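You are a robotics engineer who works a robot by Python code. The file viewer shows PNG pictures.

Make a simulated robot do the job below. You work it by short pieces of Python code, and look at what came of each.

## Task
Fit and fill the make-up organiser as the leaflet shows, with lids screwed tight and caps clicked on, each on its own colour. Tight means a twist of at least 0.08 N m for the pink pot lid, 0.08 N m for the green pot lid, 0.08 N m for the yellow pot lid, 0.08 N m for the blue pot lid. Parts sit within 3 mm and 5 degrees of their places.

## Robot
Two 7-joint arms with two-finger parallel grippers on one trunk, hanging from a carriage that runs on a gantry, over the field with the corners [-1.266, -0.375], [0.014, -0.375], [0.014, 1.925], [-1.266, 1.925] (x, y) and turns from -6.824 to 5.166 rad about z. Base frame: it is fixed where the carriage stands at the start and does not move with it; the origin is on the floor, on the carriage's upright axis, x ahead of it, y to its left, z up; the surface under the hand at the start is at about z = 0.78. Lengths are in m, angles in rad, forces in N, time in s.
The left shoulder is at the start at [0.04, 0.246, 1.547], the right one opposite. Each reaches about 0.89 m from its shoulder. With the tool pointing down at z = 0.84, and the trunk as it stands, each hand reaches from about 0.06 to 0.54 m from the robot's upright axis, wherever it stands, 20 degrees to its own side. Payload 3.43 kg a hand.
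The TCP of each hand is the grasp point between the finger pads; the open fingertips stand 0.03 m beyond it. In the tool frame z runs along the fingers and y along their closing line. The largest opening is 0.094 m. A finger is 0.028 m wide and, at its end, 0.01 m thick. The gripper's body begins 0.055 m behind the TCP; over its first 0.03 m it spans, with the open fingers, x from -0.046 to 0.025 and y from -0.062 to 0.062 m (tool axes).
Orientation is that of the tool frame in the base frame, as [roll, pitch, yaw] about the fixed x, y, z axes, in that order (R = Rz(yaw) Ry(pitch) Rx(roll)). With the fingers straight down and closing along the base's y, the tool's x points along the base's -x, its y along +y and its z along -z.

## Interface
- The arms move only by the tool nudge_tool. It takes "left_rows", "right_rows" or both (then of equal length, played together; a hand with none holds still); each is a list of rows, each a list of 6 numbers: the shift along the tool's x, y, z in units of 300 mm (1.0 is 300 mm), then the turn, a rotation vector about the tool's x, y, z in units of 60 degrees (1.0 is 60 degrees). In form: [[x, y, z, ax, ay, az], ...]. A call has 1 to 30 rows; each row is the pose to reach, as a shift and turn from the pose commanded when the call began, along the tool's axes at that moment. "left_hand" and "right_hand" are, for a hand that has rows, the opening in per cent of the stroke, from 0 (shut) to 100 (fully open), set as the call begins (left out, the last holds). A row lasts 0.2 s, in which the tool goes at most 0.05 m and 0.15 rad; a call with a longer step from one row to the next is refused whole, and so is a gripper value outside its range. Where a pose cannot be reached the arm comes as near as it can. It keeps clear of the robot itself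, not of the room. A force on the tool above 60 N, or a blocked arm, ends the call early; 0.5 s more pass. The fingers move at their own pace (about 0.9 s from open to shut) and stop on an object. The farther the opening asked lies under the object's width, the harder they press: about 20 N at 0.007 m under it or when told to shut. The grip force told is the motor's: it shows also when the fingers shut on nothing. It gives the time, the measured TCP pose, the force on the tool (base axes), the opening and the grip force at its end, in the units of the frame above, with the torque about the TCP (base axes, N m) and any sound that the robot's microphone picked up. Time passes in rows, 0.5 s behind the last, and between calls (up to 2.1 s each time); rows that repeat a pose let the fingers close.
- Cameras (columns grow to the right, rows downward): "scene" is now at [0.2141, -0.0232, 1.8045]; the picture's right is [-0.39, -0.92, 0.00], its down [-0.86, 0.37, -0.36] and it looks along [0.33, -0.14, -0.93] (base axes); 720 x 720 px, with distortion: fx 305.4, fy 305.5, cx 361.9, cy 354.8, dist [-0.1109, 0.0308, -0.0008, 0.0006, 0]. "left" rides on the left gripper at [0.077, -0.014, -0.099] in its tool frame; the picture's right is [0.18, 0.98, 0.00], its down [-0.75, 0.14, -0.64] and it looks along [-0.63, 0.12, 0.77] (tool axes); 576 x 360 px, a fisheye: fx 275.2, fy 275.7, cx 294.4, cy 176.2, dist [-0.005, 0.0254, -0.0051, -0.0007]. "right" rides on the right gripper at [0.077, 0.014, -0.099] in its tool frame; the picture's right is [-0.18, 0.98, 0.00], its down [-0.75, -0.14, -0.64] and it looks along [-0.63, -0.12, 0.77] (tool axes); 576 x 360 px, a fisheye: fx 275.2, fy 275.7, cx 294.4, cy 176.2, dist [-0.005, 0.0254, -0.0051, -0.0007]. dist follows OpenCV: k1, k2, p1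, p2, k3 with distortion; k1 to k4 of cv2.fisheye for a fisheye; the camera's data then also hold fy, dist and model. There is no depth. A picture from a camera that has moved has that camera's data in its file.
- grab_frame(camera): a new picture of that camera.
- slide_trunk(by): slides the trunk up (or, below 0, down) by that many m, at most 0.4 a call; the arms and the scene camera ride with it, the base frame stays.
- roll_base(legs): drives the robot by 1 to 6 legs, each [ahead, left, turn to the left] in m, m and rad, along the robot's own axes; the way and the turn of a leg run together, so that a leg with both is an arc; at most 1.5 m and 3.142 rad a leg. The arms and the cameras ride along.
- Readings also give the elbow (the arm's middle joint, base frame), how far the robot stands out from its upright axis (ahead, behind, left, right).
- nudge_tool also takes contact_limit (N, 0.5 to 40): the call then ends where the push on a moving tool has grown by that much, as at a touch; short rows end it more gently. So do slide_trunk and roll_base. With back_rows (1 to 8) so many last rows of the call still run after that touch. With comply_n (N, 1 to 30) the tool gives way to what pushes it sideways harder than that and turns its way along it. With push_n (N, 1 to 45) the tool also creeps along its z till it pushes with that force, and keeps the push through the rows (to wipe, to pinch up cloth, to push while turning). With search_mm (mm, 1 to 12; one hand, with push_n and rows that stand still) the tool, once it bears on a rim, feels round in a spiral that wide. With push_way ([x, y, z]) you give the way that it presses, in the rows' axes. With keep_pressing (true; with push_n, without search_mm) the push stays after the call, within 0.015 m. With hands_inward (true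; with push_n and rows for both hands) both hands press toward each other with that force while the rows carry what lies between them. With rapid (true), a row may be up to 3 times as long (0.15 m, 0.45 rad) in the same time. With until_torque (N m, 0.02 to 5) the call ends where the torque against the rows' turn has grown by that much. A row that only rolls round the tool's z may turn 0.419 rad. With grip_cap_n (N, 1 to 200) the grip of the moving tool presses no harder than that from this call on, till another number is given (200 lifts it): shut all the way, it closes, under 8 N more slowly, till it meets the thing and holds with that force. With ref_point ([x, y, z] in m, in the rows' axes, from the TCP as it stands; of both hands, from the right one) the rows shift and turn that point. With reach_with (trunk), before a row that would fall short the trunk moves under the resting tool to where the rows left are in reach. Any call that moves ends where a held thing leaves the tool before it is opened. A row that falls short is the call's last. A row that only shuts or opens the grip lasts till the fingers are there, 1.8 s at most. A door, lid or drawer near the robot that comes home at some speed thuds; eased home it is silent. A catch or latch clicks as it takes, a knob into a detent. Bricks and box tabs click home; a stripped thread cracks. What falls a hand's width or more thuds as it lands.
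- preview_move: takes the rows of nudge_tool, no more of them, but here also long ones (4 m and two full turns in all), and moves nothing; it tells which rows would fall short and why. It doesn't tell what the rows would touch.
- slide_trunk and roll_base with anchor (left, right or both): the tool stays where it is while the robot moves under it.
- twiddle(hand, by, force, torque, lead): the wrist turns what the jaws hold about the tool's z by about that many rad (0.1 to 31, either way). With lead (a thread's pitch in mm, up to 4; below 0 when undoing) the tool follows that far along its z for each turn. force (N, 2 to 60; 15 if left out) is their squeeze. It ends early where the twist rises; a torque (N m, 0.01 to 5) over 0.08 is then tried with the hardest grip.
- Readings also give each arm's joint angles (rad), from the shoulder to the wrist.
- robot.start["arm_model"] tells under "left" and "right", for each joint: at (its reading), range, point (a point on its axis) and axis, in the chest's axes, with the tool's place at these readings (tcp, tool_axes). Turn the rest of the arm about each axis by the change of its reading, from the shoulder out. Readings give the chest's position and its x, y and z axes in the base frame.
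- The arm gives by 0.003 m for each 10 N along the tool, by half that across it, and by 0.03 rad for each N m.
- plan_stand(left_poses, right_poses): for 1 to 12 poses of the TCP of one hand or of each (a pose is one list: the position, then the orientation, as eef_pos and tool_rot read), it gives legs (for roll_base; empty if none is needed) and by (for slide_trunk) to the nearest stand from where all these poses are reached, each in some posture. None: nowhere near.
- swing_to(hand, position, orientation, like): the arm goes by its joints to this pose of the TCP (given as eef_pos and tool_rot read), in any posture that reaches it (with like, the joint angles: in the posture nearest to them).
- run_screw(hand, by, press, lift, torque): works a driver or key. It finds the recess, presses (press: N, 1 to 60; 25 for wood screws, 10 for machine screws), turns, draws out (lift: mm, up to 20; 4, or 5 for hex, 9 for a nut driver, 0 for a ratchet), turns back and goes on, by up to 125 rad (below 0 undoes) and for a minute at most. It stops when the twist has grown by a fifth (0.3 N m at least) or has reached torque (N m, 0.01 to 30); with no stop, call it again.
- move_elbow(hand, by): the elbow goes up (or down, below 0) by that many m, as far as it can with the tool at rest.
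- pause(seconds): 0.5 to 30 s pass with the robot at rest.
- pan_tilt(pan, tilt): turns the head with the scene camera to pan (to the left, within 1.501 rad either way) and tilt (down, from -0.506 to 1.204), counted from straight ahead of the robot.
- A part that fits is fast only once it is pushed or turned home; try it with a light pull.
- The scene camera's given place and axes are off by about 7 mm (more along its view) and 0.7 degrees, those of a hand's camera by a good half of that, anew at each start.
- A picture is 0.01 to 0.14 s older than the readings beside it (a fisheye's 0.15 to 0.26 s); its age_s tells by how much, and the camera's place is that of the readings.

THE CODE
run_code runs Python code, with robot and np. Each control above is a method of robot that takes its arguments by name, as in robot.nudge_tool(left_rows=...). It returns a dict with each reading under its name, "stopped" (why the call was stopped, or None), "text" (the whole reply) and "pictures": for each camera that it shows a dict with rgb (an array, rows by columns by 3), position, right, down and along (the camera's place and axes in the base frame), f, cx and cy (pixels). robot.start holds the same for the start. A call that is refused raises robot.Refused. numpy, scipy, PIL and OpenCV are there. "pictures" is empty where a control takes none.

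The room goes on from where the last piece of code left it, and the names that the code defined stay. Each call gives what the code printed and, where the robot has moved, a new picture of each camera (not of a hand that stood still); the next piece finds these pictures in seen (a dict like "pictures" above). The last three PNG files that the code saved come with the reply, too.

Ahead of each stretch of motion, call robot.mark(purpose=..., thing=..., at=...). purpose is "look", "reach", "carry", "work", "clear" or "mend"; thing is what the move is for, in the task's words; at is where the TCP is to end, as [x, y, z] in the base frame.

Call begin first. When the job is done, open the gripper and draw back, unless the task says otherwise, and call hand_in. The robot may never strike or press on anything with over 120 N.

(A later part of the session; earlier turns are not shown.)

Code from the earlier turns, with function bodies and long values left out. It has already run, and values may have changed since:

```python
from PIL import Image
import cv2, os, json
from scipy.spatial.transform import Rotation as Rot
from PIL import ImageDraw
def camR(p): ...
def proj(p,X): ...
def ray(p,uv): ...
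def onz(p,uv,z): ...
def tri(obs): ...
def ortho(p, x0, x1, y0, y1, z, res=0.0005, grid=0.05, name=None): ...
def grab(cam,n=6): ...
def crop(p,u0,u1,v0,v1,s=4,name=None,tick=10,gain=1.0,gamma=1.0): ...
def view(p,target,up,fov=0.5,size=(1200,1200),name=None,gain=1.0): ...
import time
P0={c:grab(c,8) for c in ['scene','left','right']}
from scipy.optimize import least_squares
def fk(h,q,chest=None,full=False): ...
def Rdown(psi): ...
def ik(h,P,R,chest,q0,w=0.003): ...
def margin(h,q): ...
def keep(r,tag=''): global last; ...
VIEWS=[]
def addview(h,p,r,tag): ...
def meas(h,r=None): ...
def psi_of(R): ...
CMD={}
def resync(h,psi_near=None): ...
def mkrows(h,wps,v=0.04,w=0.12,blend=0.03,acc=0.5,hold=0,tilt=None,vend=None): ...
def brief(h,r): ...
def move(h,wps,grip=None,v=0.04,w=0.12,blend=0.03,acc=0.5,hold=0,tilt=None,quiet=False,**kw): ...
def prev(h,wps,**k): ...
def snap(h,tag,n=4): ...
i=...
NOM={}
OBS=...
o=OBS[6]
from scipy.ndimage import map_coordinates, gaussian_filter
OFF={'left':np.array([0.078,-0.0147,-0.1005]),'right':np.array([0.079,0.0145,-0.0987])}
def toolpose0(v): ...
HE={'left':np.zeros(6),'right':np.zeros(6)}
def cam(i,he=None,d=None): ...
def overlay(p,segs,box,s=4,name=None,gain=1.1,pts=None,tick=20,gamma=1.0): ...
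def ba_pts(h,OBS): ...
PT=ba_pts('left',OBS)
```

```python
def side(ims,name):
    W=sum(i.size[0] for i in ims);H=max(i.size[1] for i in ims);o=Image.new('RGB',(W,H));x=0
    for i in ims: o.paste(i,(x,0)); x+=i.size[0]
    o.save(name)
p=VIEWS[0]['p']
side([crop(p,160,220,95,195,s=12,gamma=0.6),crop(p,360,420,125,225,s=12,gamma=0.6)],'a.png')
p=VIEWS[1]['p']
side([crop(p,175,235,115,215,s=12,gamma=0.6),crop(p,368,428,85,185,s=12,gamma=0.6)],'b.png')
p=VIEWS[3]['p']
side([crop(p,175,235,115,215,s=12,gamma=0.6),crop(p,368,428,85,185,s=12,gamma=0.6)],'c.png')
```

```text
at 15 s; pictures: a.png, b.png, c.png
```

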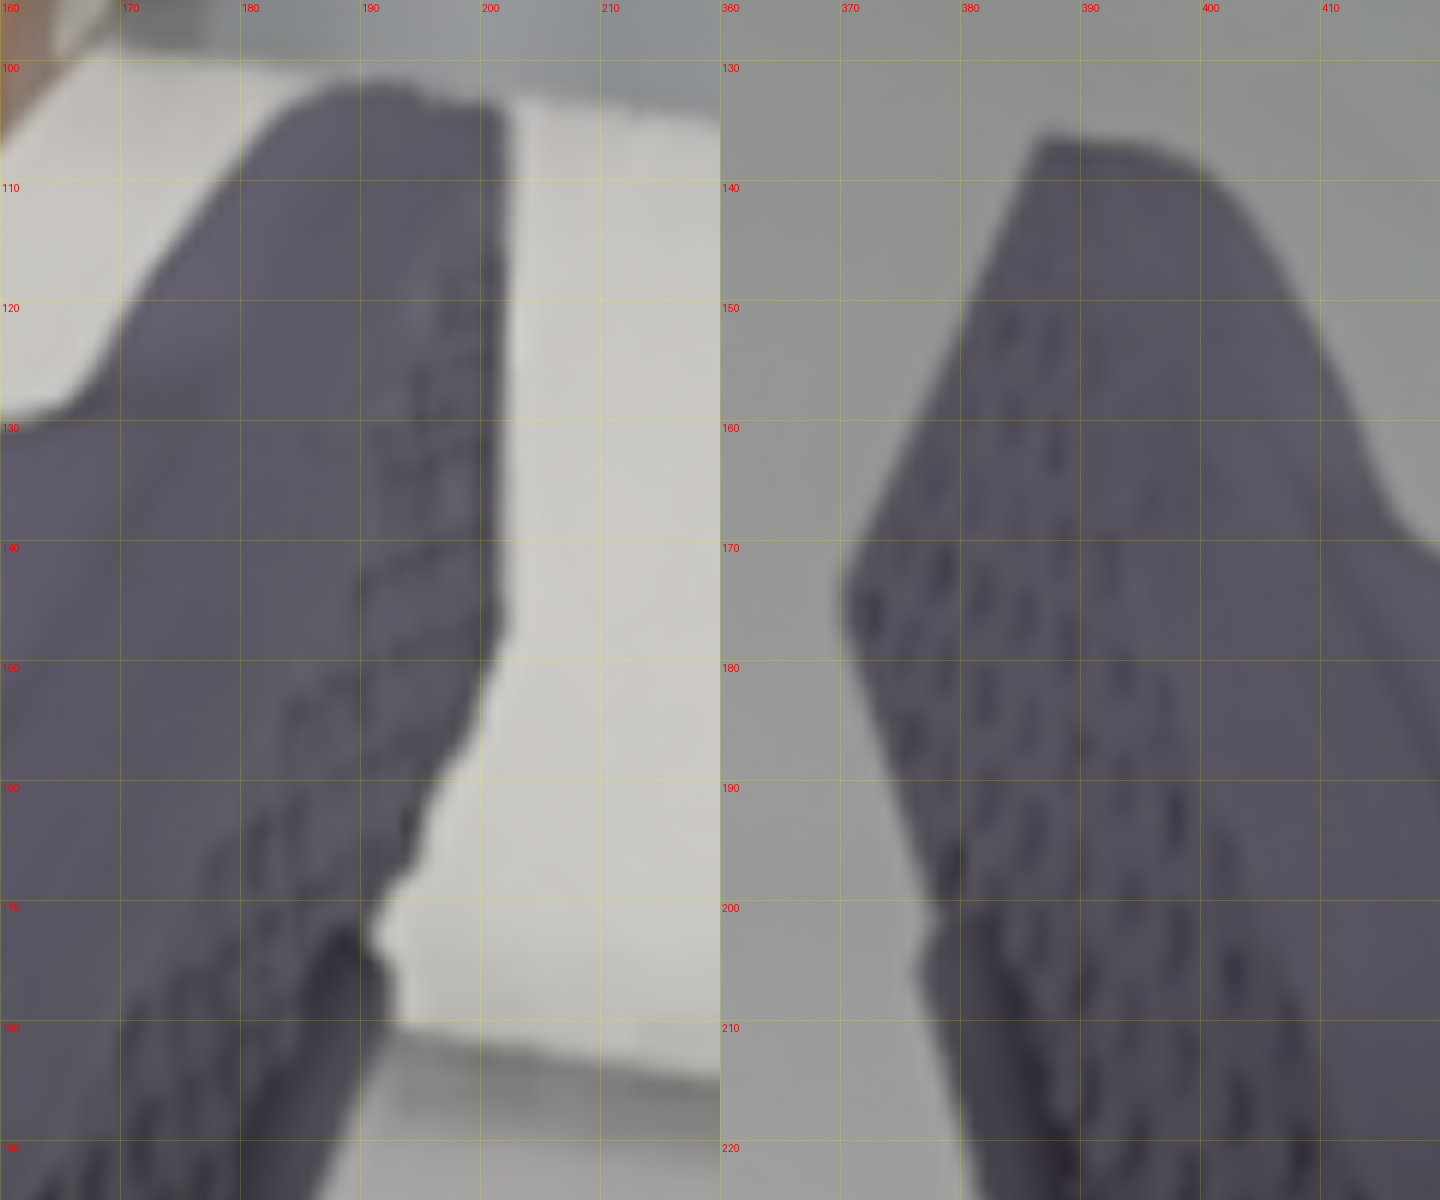

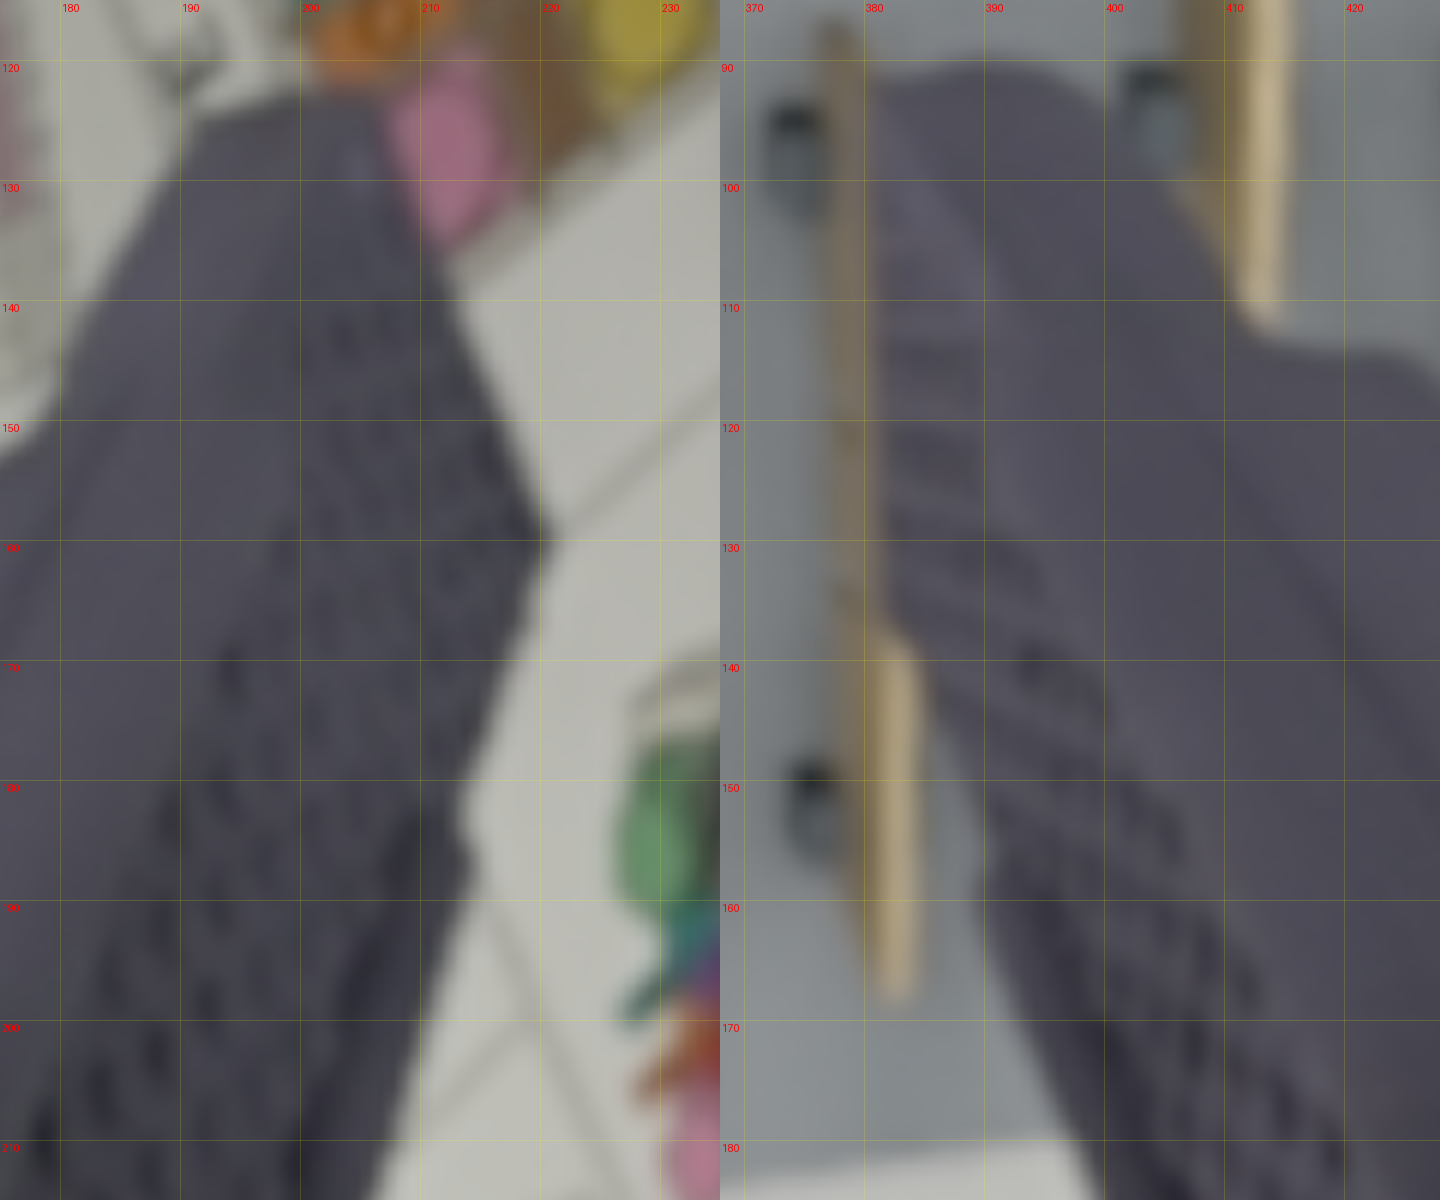

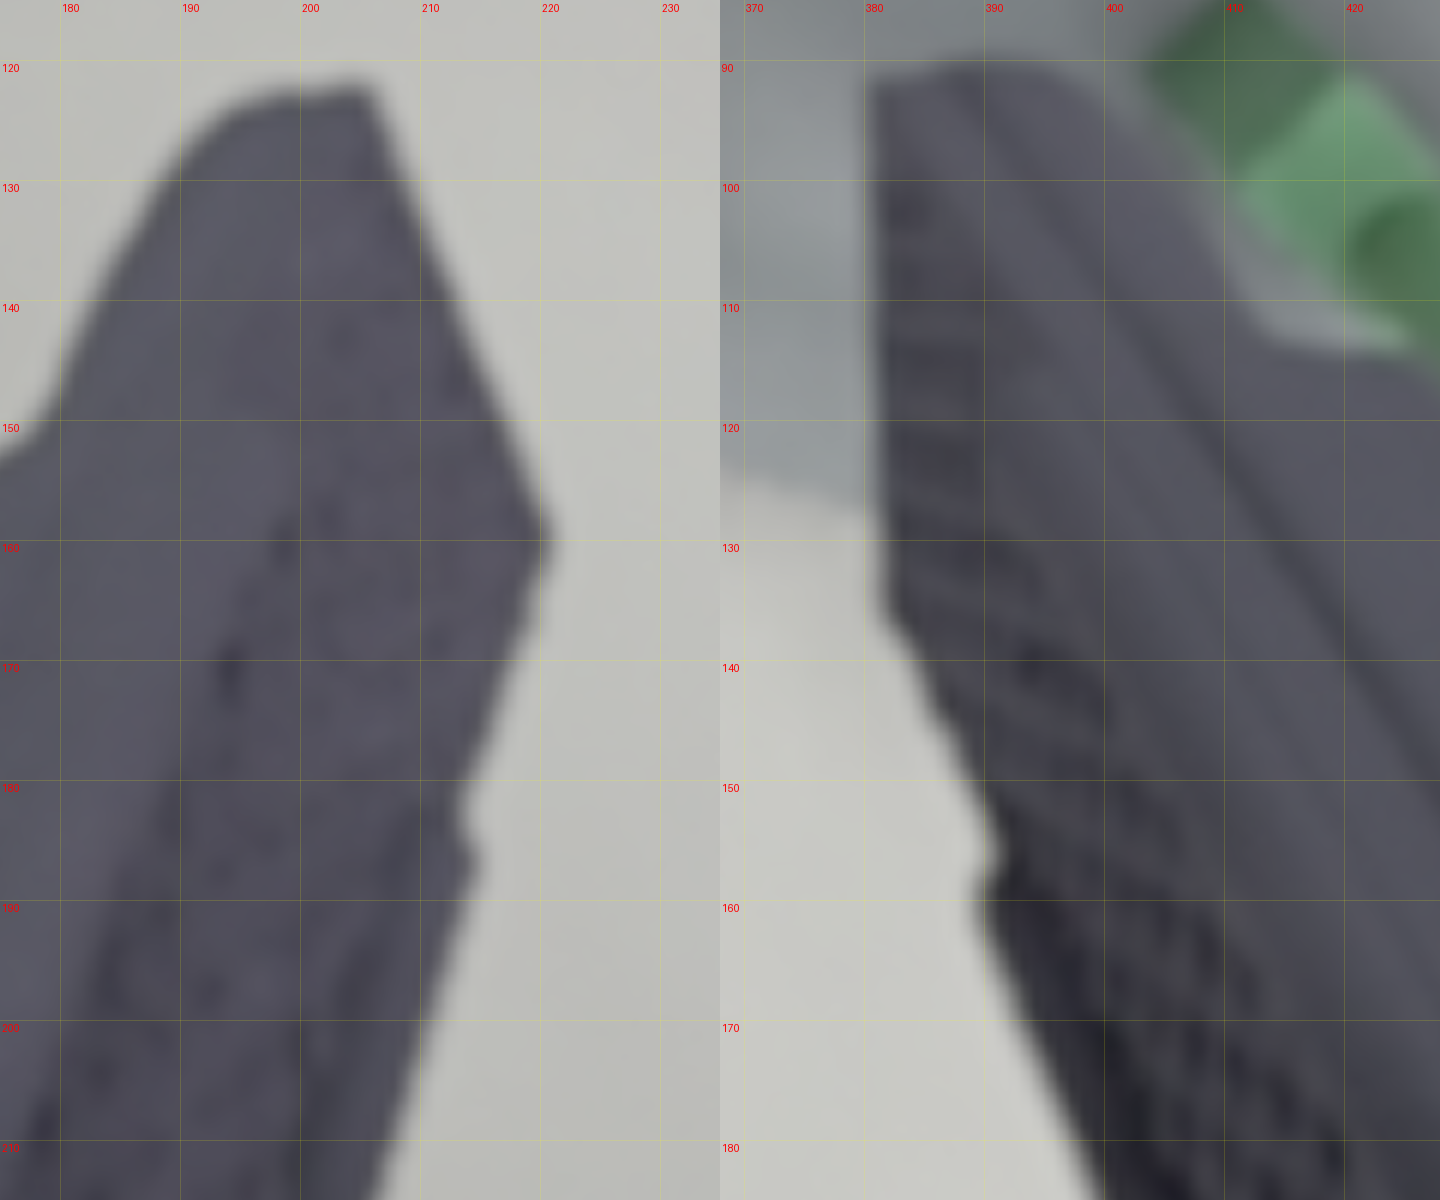

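```python
TIP={'left':[((1,-1),(202.6,103.3)),((-1,-1),(201.8,148.3)),((1,1),(386.6,135.8)),((-1,1),(370.0,174.5))],
     'right':[((1,-1),(205.8,121.6)),((-1,-1),(221.3,159.8)),((1,1),(380.5,91.2)),((-1,1),(381.6,136.0))]}
def toolcam(h,he=None,rgb=None):
    he=HE[h] if he is None else he
    Rc=Rot.from_rotvec(he[3:]).as_matrix()@NOM[h][1]; p=dict(P0[h]); p.update(position=OFF[h]+he[:3],right=Rc[:,0],down=Rc[:,1],along=Rc[:,2])
    if rgb is not None: p['rgb']=rgb
    return p
def tipres(h,he,a,w=0.094):
    X=np.array([[s[0]*a,s[1]*w/2,0.03] for s,_ in TIP[h]]); return (proj(toolcam(h,he),X)-np.array([u for _,u in TIP[h]])).ravel()
for h in TIP:
    s=least_squares(lambda x:np.r_[tipres(h,x[:6],x[6])/0.3,x[3:6]/0.005],np.r_[np.zeros(6),0.014],x_scale=1e-3)
    print(h,np.round(s.x*1e3,2),np.round((OFF[h]+s.x[:3])*1e3,1),np.round(tipres(h,s.x[:6],s.x[6]),2))
```

```text
left [-4.27  1.55 12.54  3.42  2.83 -7.94 13.25] [ 73.7 -13.1 -88. ] [-0.24  0.28  0.25 -0.13  0.35 -0.18 -0.33 -0.01]
right [-6.97 -0.89  0.27  2.23  0.86  0.63 13.5 ] [ 72.   13.6 -98.4] [-0.21 -0.33  0.2   0.34  0.06  0.36 -0.08 -0.38]
at 15 s; pictures: none, as the robot has not moved
```

```python
p=VIEWS[7]['p']
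side([crop(p,205,265,100,200,s=12,gamma=0.6),crop(p,320,380,118,218,s=12,gamma=0.6)],'a.png')
ortho(cam(7),0.30,0.50,-0.22,0.02,PT['D2n'][2]+0.001,res=0.0002,grid=0.01,name='b.png')
```

```text
at 15 s; pictures: a.png, b.png
```

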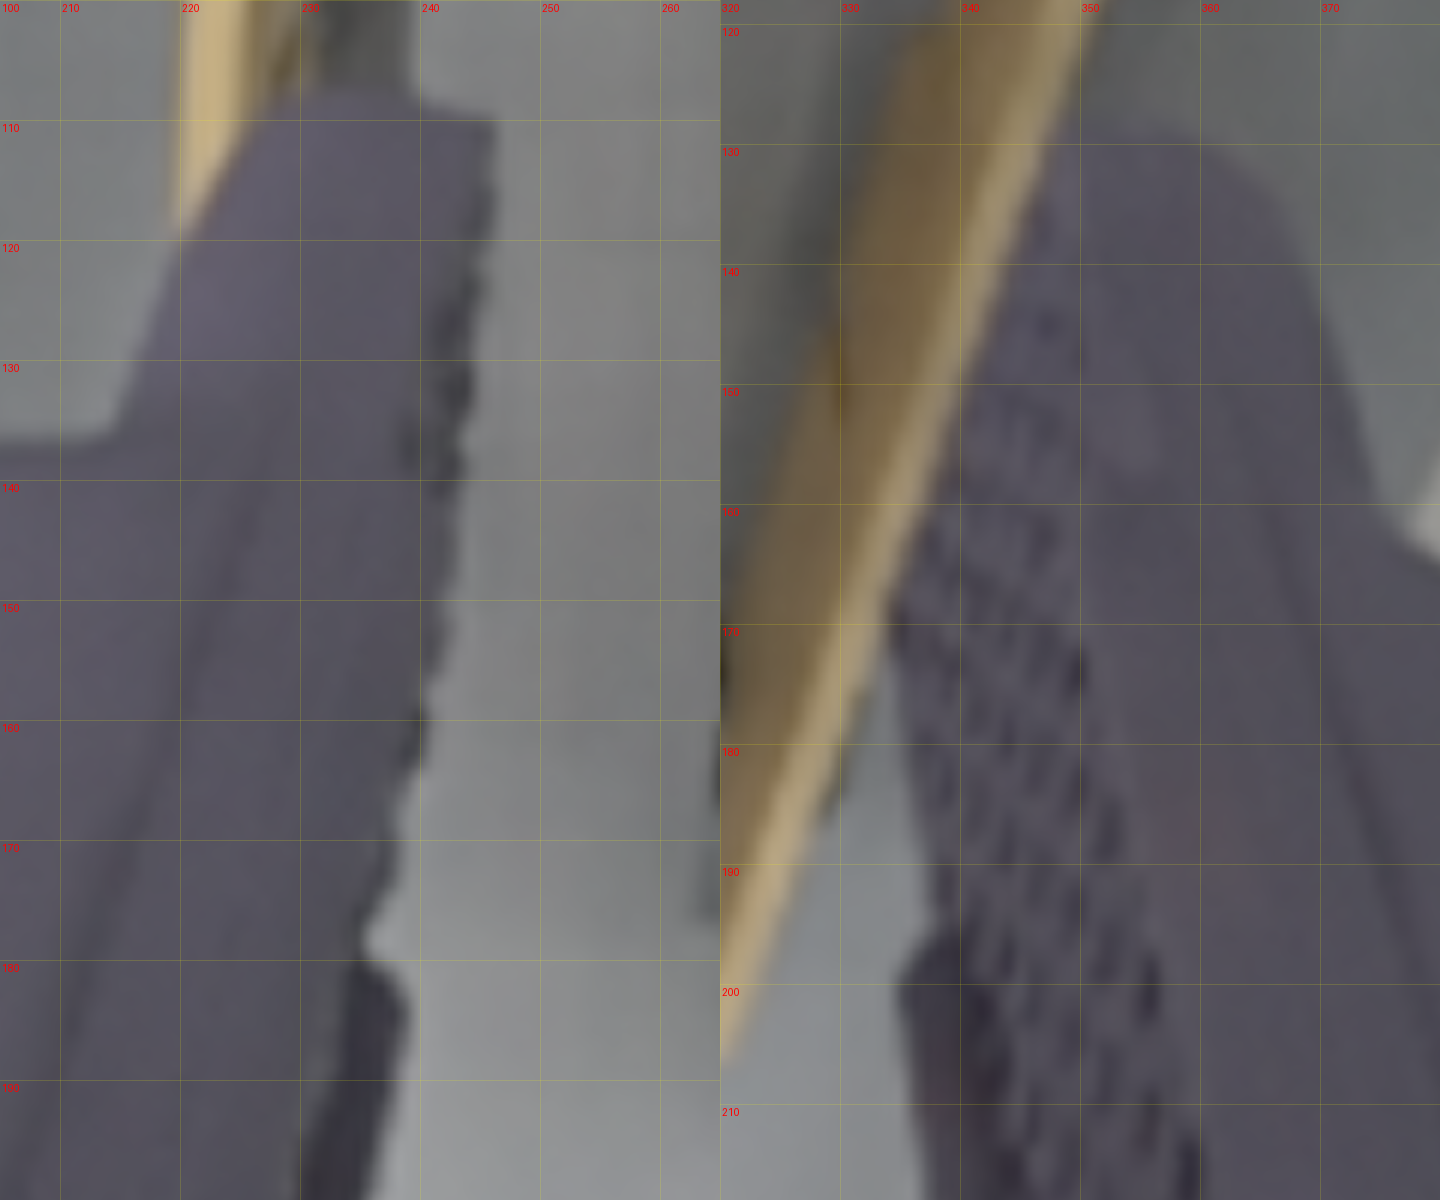

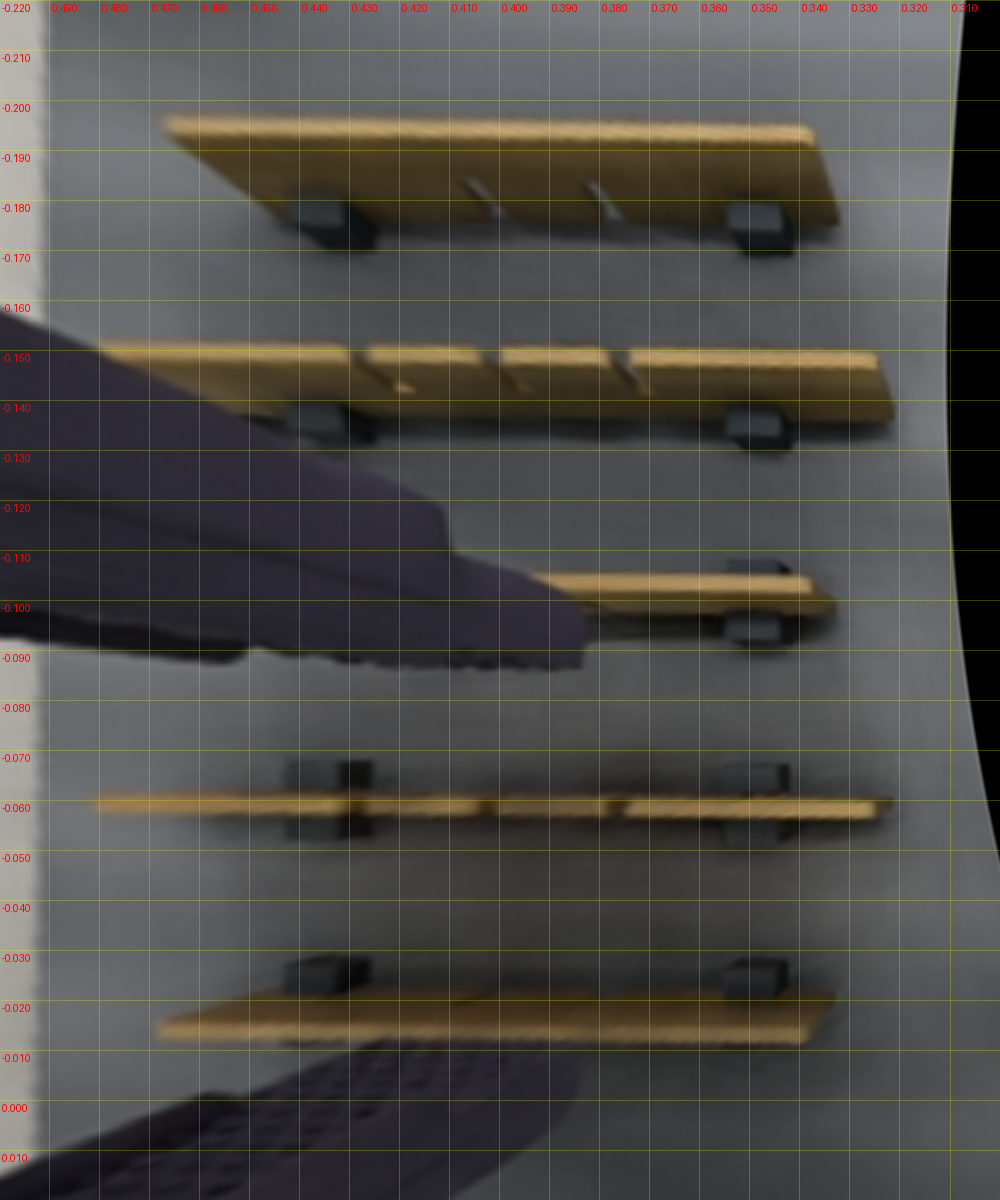

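```python
TIP2={'left':[((1,-1),(246.4,109.6),0.0498),((-1,1),(333.7,169.5),0.0498)],'right':[]}
def Rz(a): c,s=np.cos(a),np.sin(a); return np.array([[c,-s,0],[s,c,0],[0,0,1.]])
def seg(a,b,ins,n,kind='lum'):
    a=np.array(a,float);b=np.array(b,float);t=np.linspace(0,1,n)[:,None]
    return (a+t*(b-a),np.tile((b-a)/np.linalg.norm(b-a),(n,1)),np.tile(np.array(ins,float),(n,1)),kind)
def circ(c,r,n,kind='lum',sg=1,a0=0,a1=2*np.pi):
    a=np.linspace(a0,a1,n,endpoint=False); e=np.stack([np.cos(a),np.sin(a),0*a],1)
    return (np.array(c)+r*e,np.stack([-np.sin(a),np.cos(a),0*a],1),-sg*e,kind)
def xf(cs,t,R): return [(X@R.T+t,T@R.T,I@R.T,k) for X,T,I,k in cs]
def m_tray(g,inner=True):
    ax,ay,bx,by=g['ax'],g['ay'],g['bx'],g['by']; cs=[]
    for s in (1,-1):
        cs+=[seg([s*ax,-ay+.003,0],[s*ax,ay-.003,0],[-s,0,0],24),seg([-ax+.003,s*ay,0],[ax-.003,s*ay,0],[0,-s,0],28)]
        if inner:
          for u in (1,-1):
            cs+=[seg([s*bx,u*.018,0],[s*bx,u*(by-.003),0],[s,0,0],8),seg([u*.031,s*by,0],[u*(bx-.003),s*by,0],[0,s,0],8)]
    return xf(cs,[g['tx'],g['ty'],g['tz']],Rz(g['ta']))
def divcurves(g,long):
    L=g['Ll' if long else 'Ls']/2; t=g['th']/2; cs=[]
    sp=[(-L+.003,-.031,9),(-.022,-.004,4),(.004,.022,4),(.031,L-.003,9)] if long else [(-L+.003,L-.003,24)]
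    for s in (1,-1):
        for a,b,n in sp: cs.append(seg([a,s*t,0],[b,s*t,0],[0,-s,0],n,'wood'))
        cs.append(seg([s*L,-.0003,0],[s*L,.0003,0],[-s,0,0],2,'wood'))
    if long:
        for k in (-1,0,1):
            for s in (1,-1): cs.append(seg([k*g['pitch']+s*g['nw']/2,-.0003,0],[k*g['pitch']+s*g['nw']/2,.0003,0],[s,0,0],1,'wood'))
    return cs
def m_div(k):
    return lambda g: xf(divcurves(g,k in (2,4)),[g['d%dx'%k],g['d%dy'%k],g['dz']],Rz(g['d%da'%k]))
def chan(i,kind):
    v=VIEWS[i]; c=v.setdefault('ch',{})
    if kind not in c:
        a=np.asarray(v['p']['rgb'],float); R,Gc,B=a[...,0],a[...,1],a[...,2]
        if kind=='mask':
            s=gaussian_filter(a,(1,1,0)); r,g_,b=s[...,0],s[...,1],s[...,2]
            U,V=np.meshgrid(np.arange(576),np.arange(360))
            body=V>(224+(U-113)*0.106 if v['h']=='left' else 228-(U-130)*0.121)
            fin=(b-g_>4.5)&(r-g_>0.5)&(r+g_+b<290)&(np.abs(r-g_)<14)&(b-g_<24)
            fin=cv2.morphologyEx(fin.astype(np.uint8),cv2.MORPH_OPEN,np.ones((5,5),np.uint8))
            fin=cv2.morphologyEx(fin,cv2.MORPH_CLOSE,np.ones((7,7),np.uint8))
            c[kind]=cv2.dilate((fin|body|(a.sum(2)<12)).astype(np.uint8),np.ones((7,7),np.uint8))
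        elif kind=='lum': c[kind]=a.mean(2)
        elif kind=='wood': c[kind]=0.6*R+0.4*Gc
        elif isinstance(kind,tuple): c[kind]=a@np.array(kind,float)
    return c[kind]
def measure(i,p,cs,rng=3,thr=4,mask=True):
    out=[];k0=0; ts=np.arange(-rng-1,rng+1.01,0.25)
    for X,T,I,kind in cs:
        uv=proj(p,X); t=proj(p,X+T*1e-4)-uv; t/=np.linalg.norm(t,axis=1)[:,None]+1e-12
        n=np.stack([-t[:,1],t[:,0]],1); n*=np.sign(((proj(p,X+I*1e-4)-uv)*n).sum(1))[:,None]
        anyp=isinstance(kind,list); im=chan(i,kind[0] if anyp else kind)
        S_=uv[:,None]+ts[None,:,None]*n[:,None]
        pr=np.mean([map_coordinates(im,[S_[...,1]+o*t[:,1:2],S_[...,0]+o*t[:,0:1]],order=3,mode='nearest',prefilter=False) for o in (-0.7,0,0.7)],0)
        gr=(pr[:,8:]-pr[:,:-8])/2 if False else (pr[:,6:-2]-pr[:,2:-6]); tt=ts[4:-4]
        if anyp: gr=np.abs(gr)
        m=chan(i,'mask')
        for j in range(len(X)):
            u,v=uv[j]
            if not(4<u<571 and 3<v<355) or (mask and m[int(v),int(u)]): continue
            a=np.argmax(gr[j]*np.exp(-0.5*(tt/(1.5*rng))**2)); 
            if 0<a<len(tt)-1:
                if gr[j,a+1]>gr[j,a]: a+=1
                elif gr[j,a-1]>gr[j,a]: a-=1
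            if a<=0 or a>=len(tt)-1 or gr[j,a]<thr: continue
            den=gr[j,a-1]-2*gr[j,a]+gr[j,a+1]
            if den>=0: continue
            d=tt[a]+0.25*np.clip(0.5*(gr[j,a-1]-gr[j,a+1])/den,-1,1)
            out.append(np.r_[k0+j,uv[j]+d*n[j],n[j],gr[j,a]])
        k0+=len(X)
    return np.array(out).reshape(-1,6)
G=dict(tx=0.1925,ty=-0.0618,tz=0.8268,ta=-0.0105,ax=.085,ay=.072,bx=.075,by=.062,pitch=.0263,nw=.004,th=.003,Ll=.1555,Ls=.1295,dz=0.8255,fa=0.0135,gap=0.0)
for k in range(1,6):
    a,b=PT['D%dn'%k],PT['D%df'%k]; G['d%dx'%k],G['d%dy'%k]=((a+b)/2)[:2]; G['d%da'%k]=-0.005
def getcam(i,g):
    h=VIEWS[i]['h']; he=np.array([g.get('he%s%d'%(h,j),HE[h][j]) for j in range(6)]); d0=VIEWS[i].get('d',np.zeros(6))
    return cam(i,he,np.array([g.get('v%d_%d'%(i,j),d0[j]) for j in range(6)]))
def curves(ms,g,p):
    cs=[]
    for m in ms:
        if isinstance(m,tuple): cs+=xf(m[1](g),p['P'],p['R'])
        else: cs+=m(g)
    return cs
MEAS={}
def fit(USE,free,prior={},he=(),freeviews=None,rngs=(3,2,1.5),sig=0.5,extra=None,thr=4,vs=(.0008,.0012),store=True,show=True,mask=True):
    g=dict(G); names=list(free); pr=dict(prior)
    for h in he:
        for j in range(6): n='he%s%d'%(h,j); g[n]=HE[h][j]; names.append(n); pr[n]=(0,.008 if j<3 else .006)
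    fv=list(USE) if freeviews is None else freeviews
    for i in fv:
        for j in range(6): n='v%d_%d'%(i,j); g[n]=VIEWS[i].get('d',np.zeros(6))[j]; names.append(n); pr[n]=(0,vs[j//3])
    for rng in rngs:
        for i in USE:
            p=getcam(i,g); MEAS[i]=measure(i,p,curves(USE[i],g,p),rng,thr,mask)
        def edge(g):
            r=[]
            for i in USE:
                p=getcam(i,g); X=np.concatenate([c[0] for c in curves(USE[i],g,p)]); M=MEAS[i]
                r.append(((proj(p,X[M[:,0].astype(int)])-M[:,1:3])*M[:,3:5]).sum(1))
            return r
        def f(x):
            g.update(zip(names,x)); e=np.concatenate(edge(g)); c=0.4
            r=[np.sign(e)*c*np.sqrt(np.log1p((e/c)**2))/sig,[(g[n]-pr[n][0])/pr[n][1] for n in names if n in pr]]
            for h in he:
                hv=np.array([g['he%s%d'%(h,j)] for j in range(6)]); tc=toolcam(h,hv)
                L=[(s,u,0.094) for s,u in TIP[h]]+TIP2[h]
                r.append(((proj(tc,[[s[0]*g['fa'],s[1]*(w+g['gap'])/2,0.03] for s,u,w in L])-[u for s,u,w in L])/0.3).ravel())
            if extra: r.append(extra(g))
            return np.concatenate(r)
        s=least_squares(f,[g[n] for n in names],x_scale=1e-3,diff_step=None,max_nfev=12); g.update(zip(names,s.x))
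    sd=dict(zip(names,np.sqrt(np.diag(np.linalg.pinv(s.jac.T@s.jac)))))
    if show:
        print(' '.join('%s %.2f(%.2f)'%(n,g[n]*1e3,sd[n]*1e3) for n in names if not n.startswith('v')))
        for i,e in zip(USE,edge(g)): print(' view',i,'n',len(e),'mad %.2f'%(np.median(np.abs(e)) if len(e) else -1),'d',np.round([g['v%d_%d'%(i,j)]*1e3 for j in range(6)],1) if i in fv else '')
    if store:
        for n in free: G[n]=g[n]
        for h in he: HE[h]=np.array([g['he%s%d'%(h,j)] for j in range(6)])
        for i in fv: VIEWS[i]['d']=np.array([g['v%d_%d'%(i,j)] for j in range(6)])
    return g
def show(i,ms,box=(60,520,0,260),s=3.4,name='a.png',gain=1.1,gamma=1.0,tick=20):
    p=cam(i); cs=curves(ms,G,p); im=overlay(p,[],box,s=s,gain=gain,pts=MEAS[i][:,1:3] if i in MEAS else None,gamma=gamma,tick=tick); d=ImageDraw.Draw(im,'RGBA')
    for c in cs:
        uv=(proj(p,c[0])-[box[0],box[2]])*s
        if len(uv)>1 and np.abs(uv).max()<1e4: d.line([tuple(x) for x in uv],fill=(0,255,255,200),width=1)
    if name: im.save(name)
    return im
DV=[m_div(k) for k in range(1,6)]
# start from the fingertip-based height
dzc=0.0125; HE['left'][2]+=dzc; G['tz']-=dzc; G['dz']-=dzc
USE={0:DV,2:[m_tray]+DV,4:[m_tray]+DV,6:[m_tray]+DV,7:DV}
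FREE=['tx','ty','tz','ta','ax','ay','bx','by','pitch','nw','th','Ll','Ls','dz','fa','gap']+['d%d%s'%(k,c) for k in range(1,6) for c in 'xya']
PRI={'gap':(0,.001),'fa':(.0137,.0005),'pitch':(.0263,.0005),'nw':(.004,.0005)}
t=time.time(); g=fit(USE,FREE,PRI,he=('left',)); print(time.time()-t)
show(6,USE[6]); show(4,USE[4],box=(330,576,0,180),s=6,name='b.png'); show(7,USE[7],name='c.png')
```

```text
tx 194.22(0.56) ty -62.69(0.45) tz 814.28(1.06) ta -1.44(1.99) ax 85.33(0.26) ay 72.39(0.22) bx 75.28(0.25) by 62.25(0.21) pitch 26.12(0.16) nw 4.44(0.23) th 3.58(0.05) Ll 156.02(0.53) Ls 130.34(0.46) dz 812.08(1.05) fa 13.51(0.10) gap 1.16(0.42) d1x 405.21(0.82) d1y -12.59(0.59) d1a -0.39(2.50) d2x 405.05(0.81) d2y -58.05(0.54) d2a -0.29(2.05) d3x 405.24(0.84) d3y -103.30(0.53) d3a 0.64(2.45) d4x 405.05(0.83) d4y -148.84(0.53) d4a -0.57(2.01) d5x 405.43(0.88) d5y -194.25(0.57) d5a -0.58(2.24) heleft0 -3.39(0.45) heleft1 2.02(0.27) heleft2 10.98(0.61) heleft3 7.21(1.37) heleft4 4.09(1.65) heleft5 -5.46(1.53)
 view 0 n 256 mad 0.10 d [ 0.2  0.7  1.   0.4 -0.1  0.9]
 view 2 n 322 mad 0.16 d [ 0.4 -0.2  0.5  0.1 -0.4 -0.4]
 view 4 n 288 mad 0.07 d [ 0.7  0.5 -0.1 -0.5  0.3 -0.9]
 view 6 n 182 mad 0.08 d [-0.2 -0.6 -0.1 -0.4 -0.  -0.4]
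 view 7 n 238 mad 0.21 d [-1.  -0.3 -1.4  0.1  0.7 -0.1]
27.61983013153076
at 15 s; pictures: a.png, b.png, c.png
```

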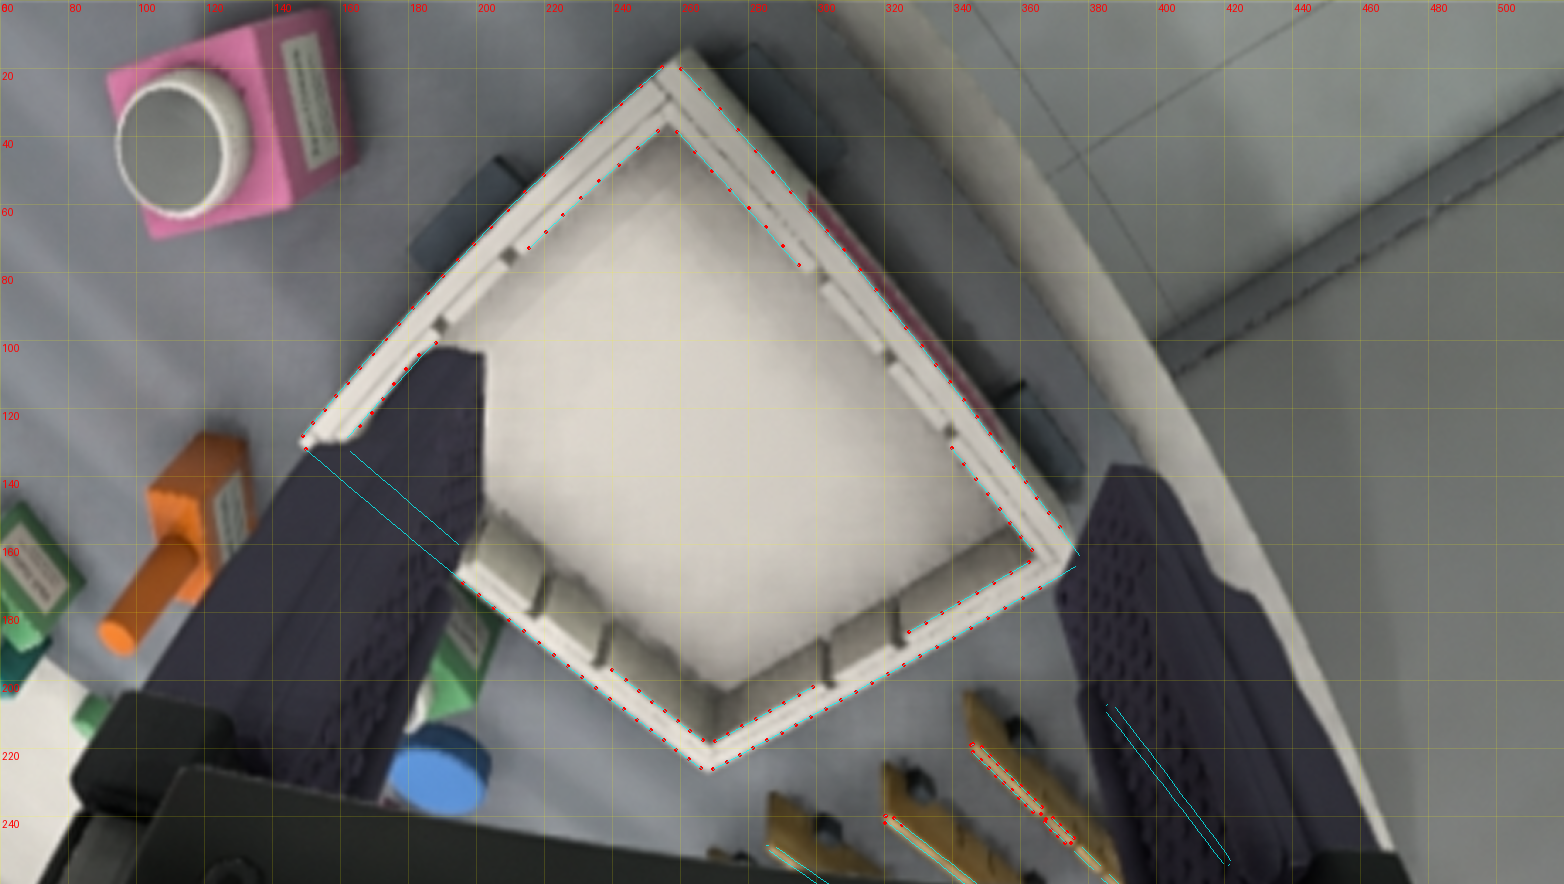

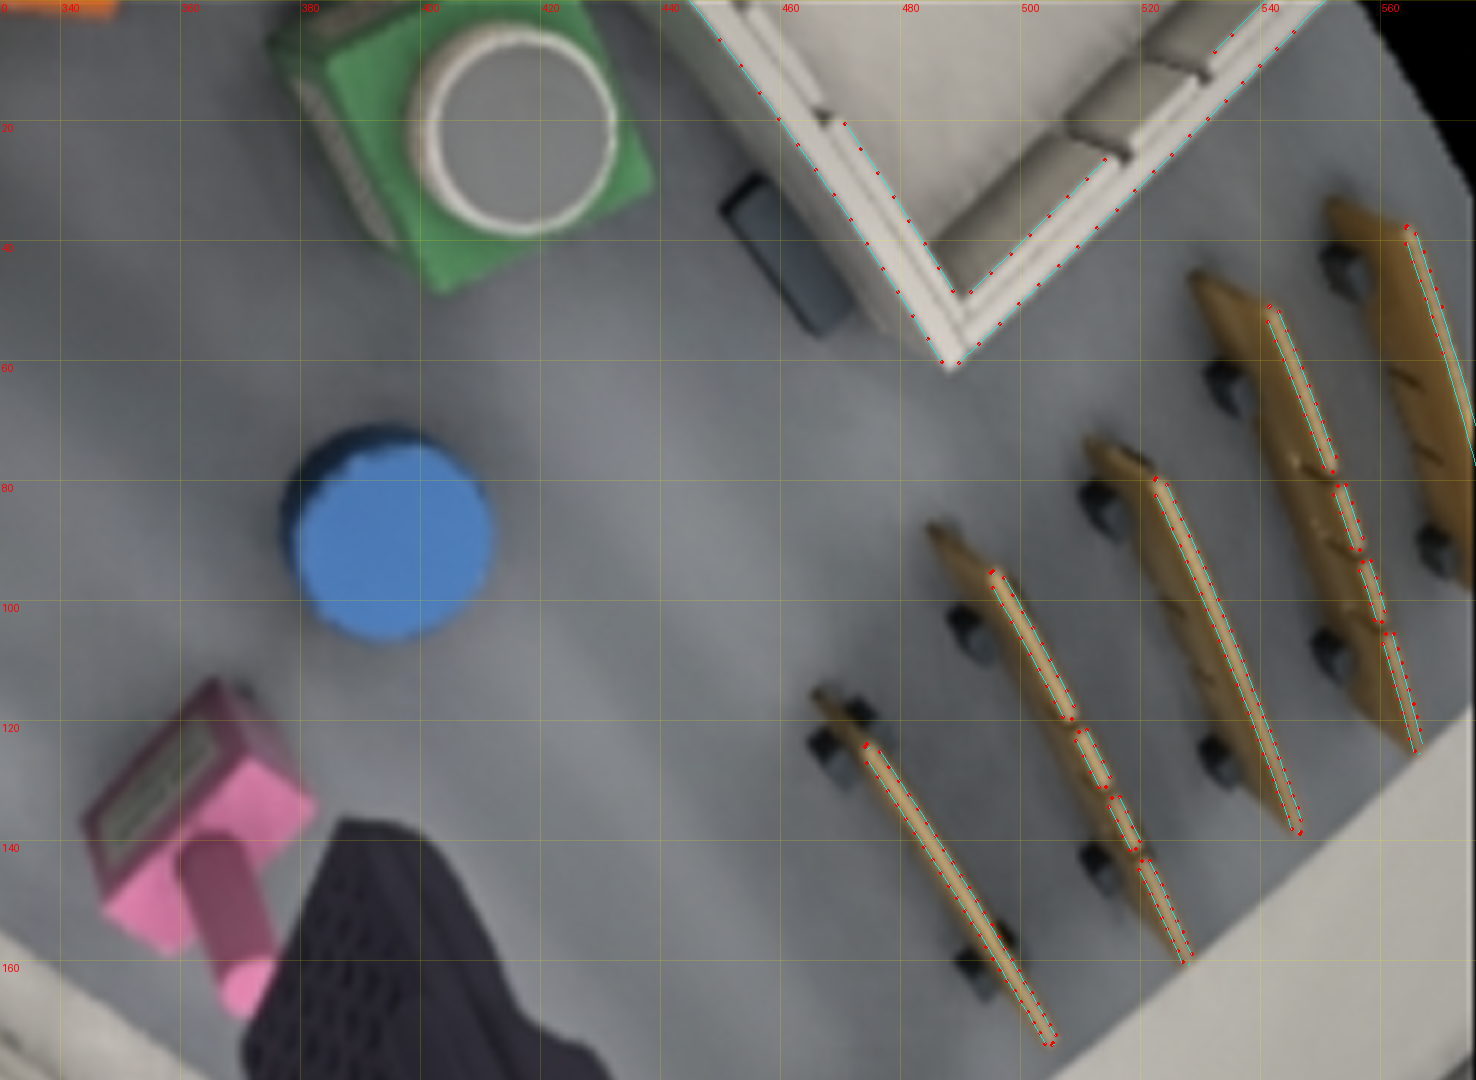

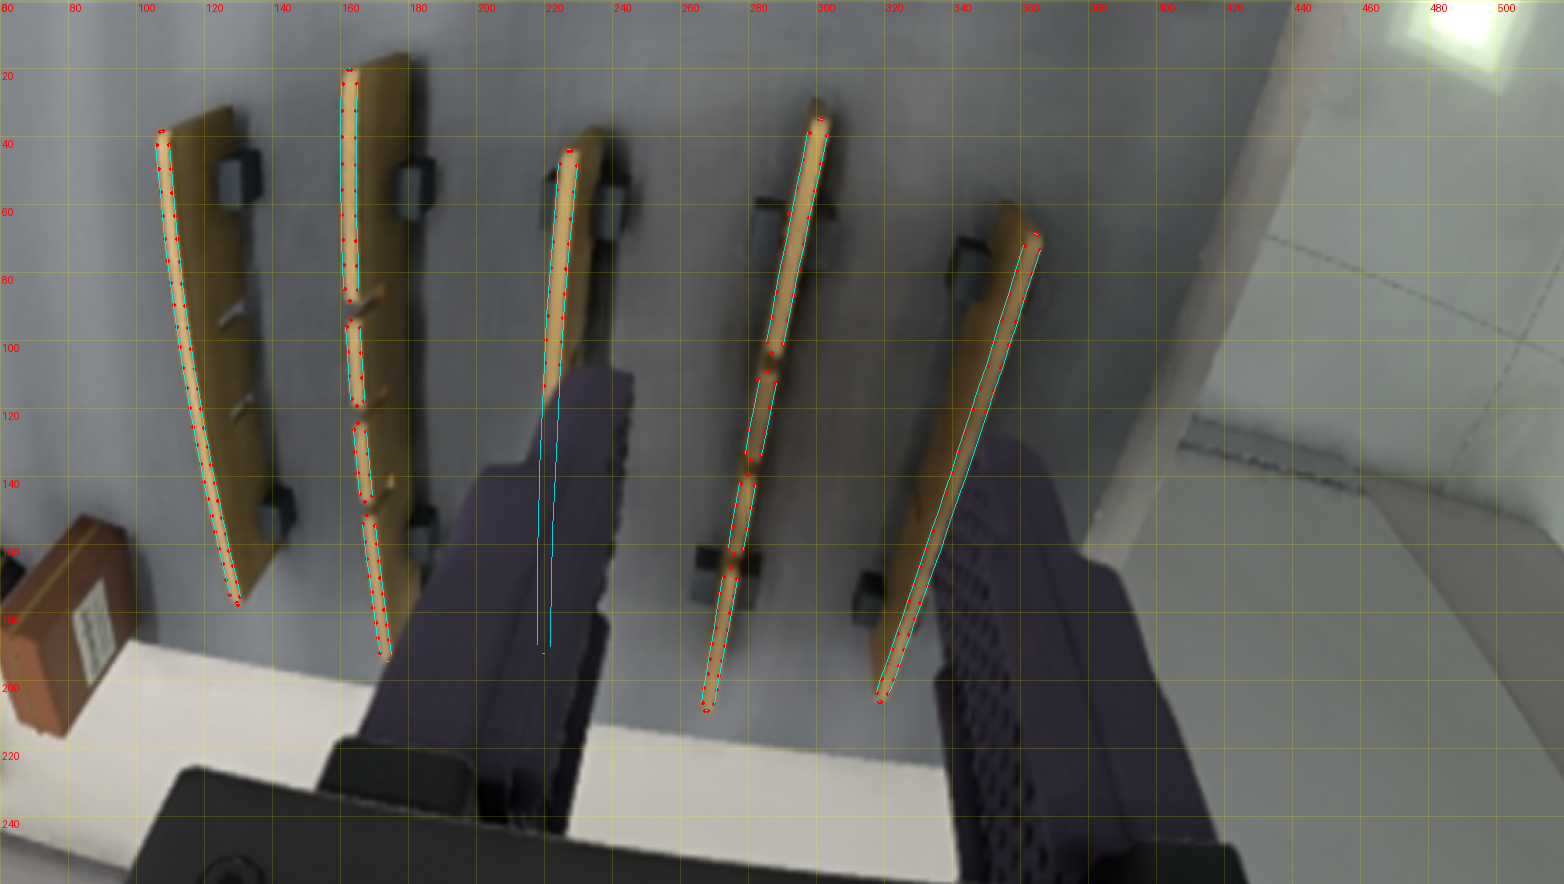

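```python
def zon(p,uv,xy):
    s=least_squares(lambda z:proj(p,[xy[0],xy[1],z[0]])-uv,[0.8],x_scale=1e-3); return round(s.x[0],4),np.round(s.fun,1)
p=cam(7)
print(zon(p,(128.3,30.7),(G['d5x']-G['Ls']/2,G['d5y']+.0015)),zon(p,(180,15.3),(G['d4x']-G['Ll']/2,G['d4y']+.0015)))
p=cam(6)
print('floor',zon(p,(273,204),(G['tx']+G['bx'],G['ty']-G['by'])),zon(p,(357,154.5),(G['tx']+G['bx'],G['ty']+G['by'])))
print('tray foot',zon(p,(263,13.5),(G['tx']-G['ax'],G['ty']+G['ay'])))
for i in (6,7):
    p=cam(i); c=VIEWS[i]['cmd']; print(i,np.round((p['P']-c['P'])*1e3,1),np.round(Rot.from_matrix(p['R']@c['R'].T).as_rotvec()*1e3,1))
def vsync(h,i):
    p=cam(i); ps=psi_of(p['R']); ps+=360*np.round((CMD[h]['psi']-ps)/360)
    print('vsync',np.round((p['P']-CMD[h]['P'])*1e3,1),np.round(Rot.from_matrix(p['R']@CMD[h]['R'].T).as_rotvec()*1e3,1))
    CMD[h]=dict(P=p['P'].copy(),R=p['R'].copy(),psi=ps)
ortho(cam(6),0.10,0.29,-0.145,0.02,G['tz'],res=0.00014,grid=0.01,name='a.png')
```

```text
(np.float64(0.7848), array([-0.2, -0.4])) (np.float64(0.7855), array([-0.2, -0.6]))
floor (np.float64(0.7896), array([-2.9, -0.3])) (np.float64(0.7963), array([ 4.8, -1.6]))
tray foot (np.float64(0.7832), array([-0.4, -0.5]))
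6 [ 1.3  1.7 -0. ] [ 1.1  3.6 -1.6]
7 [ 0.7  0.1 -2.2] [ 3.7 -1.5 -3.3]
at 15 s; pictures: a.png
```

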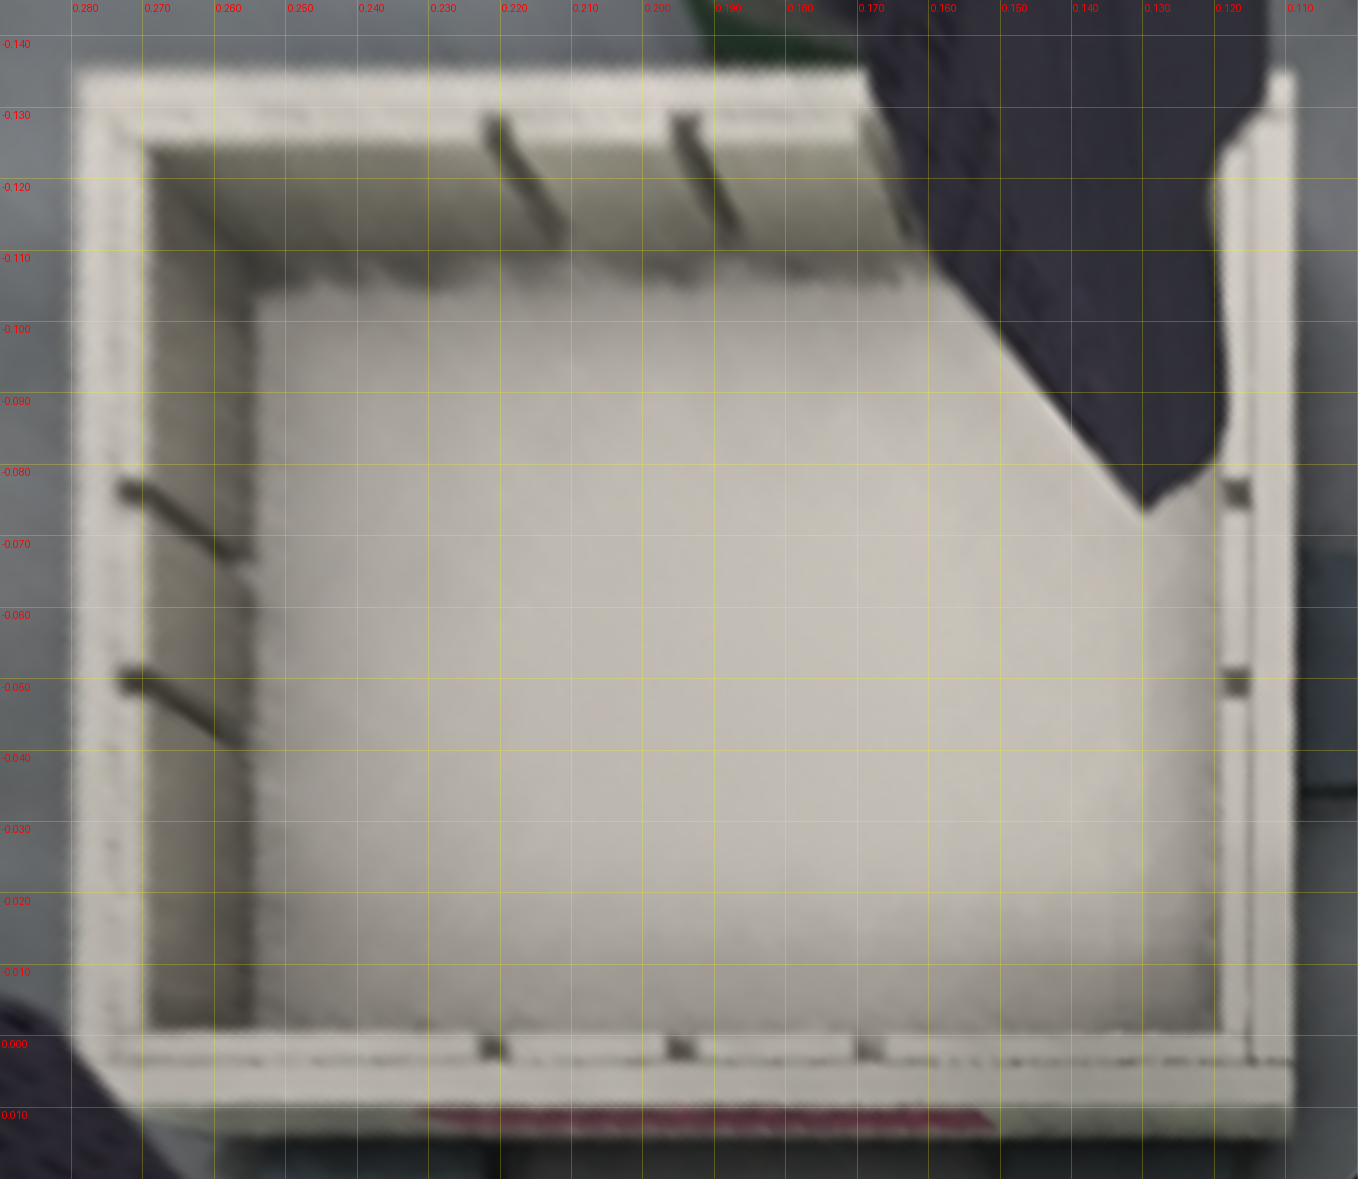

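```python
vsync('left',7)
tgt=[G['d2x'],G['d2y'],0.828]
robot.mark(purpose='reach',thing='first long divider',at=tgt)
r=move('left',[(tgt[0],tgt[1],0.86,0),(*tgt,0)],grip=0.018,v=0.025,blend=0.02)
def grip(h,w,n=1,**kw):
    r=keep(robot.nudge_tool(**{h+'_rows':[[0.]*6]*n,h+'_hand':float(np.clip(w/0.094*100,0,100))},**kw),h); brief(h,r)
    if r['stopped']: resync(h)
    return r
i=snap('left','at D2'); print(i)
fit({i:DV},[],rngs=(4,2,1.5)); p=cam(i); print(p['P'],psi_of(p['R']))
show(i,DV,box=(0,576,0,260),s=2.8)
```

```text
vsync [ 0.7  0.1 -2.2] [ 3.7 -1.5 -3.3]
t 16.9 left pos [ 0.4035 -0.0583  0.8294] psi 0.21 err mm [-1.5 -0.2  1.4] rot mrad [-8. -1.  4.] 
  F [0.1, 1.4, -0.3] M [-0.01, 0.0, 0.0] w 0.0175 gf 0.0 q [-0.206, -0.188, 0.124, 1.695, 0.946, -1.381, -0.002] elb [0.1698, 0.1707, 1.0924] chest 1.4294 
  ["left joints allow a turn about the tool's z of: [5.934, 0.0]", 'stops so far: 1']
8

 view 8 n 216 mad 0.29 d [ 2.  -0.  -2.4  1.1  0.3  2.3]
[ 0.40642272 -0.05774556  0.82706191] 0.3492120765836046
at 17 s; pictures: scene, left, a.png
```

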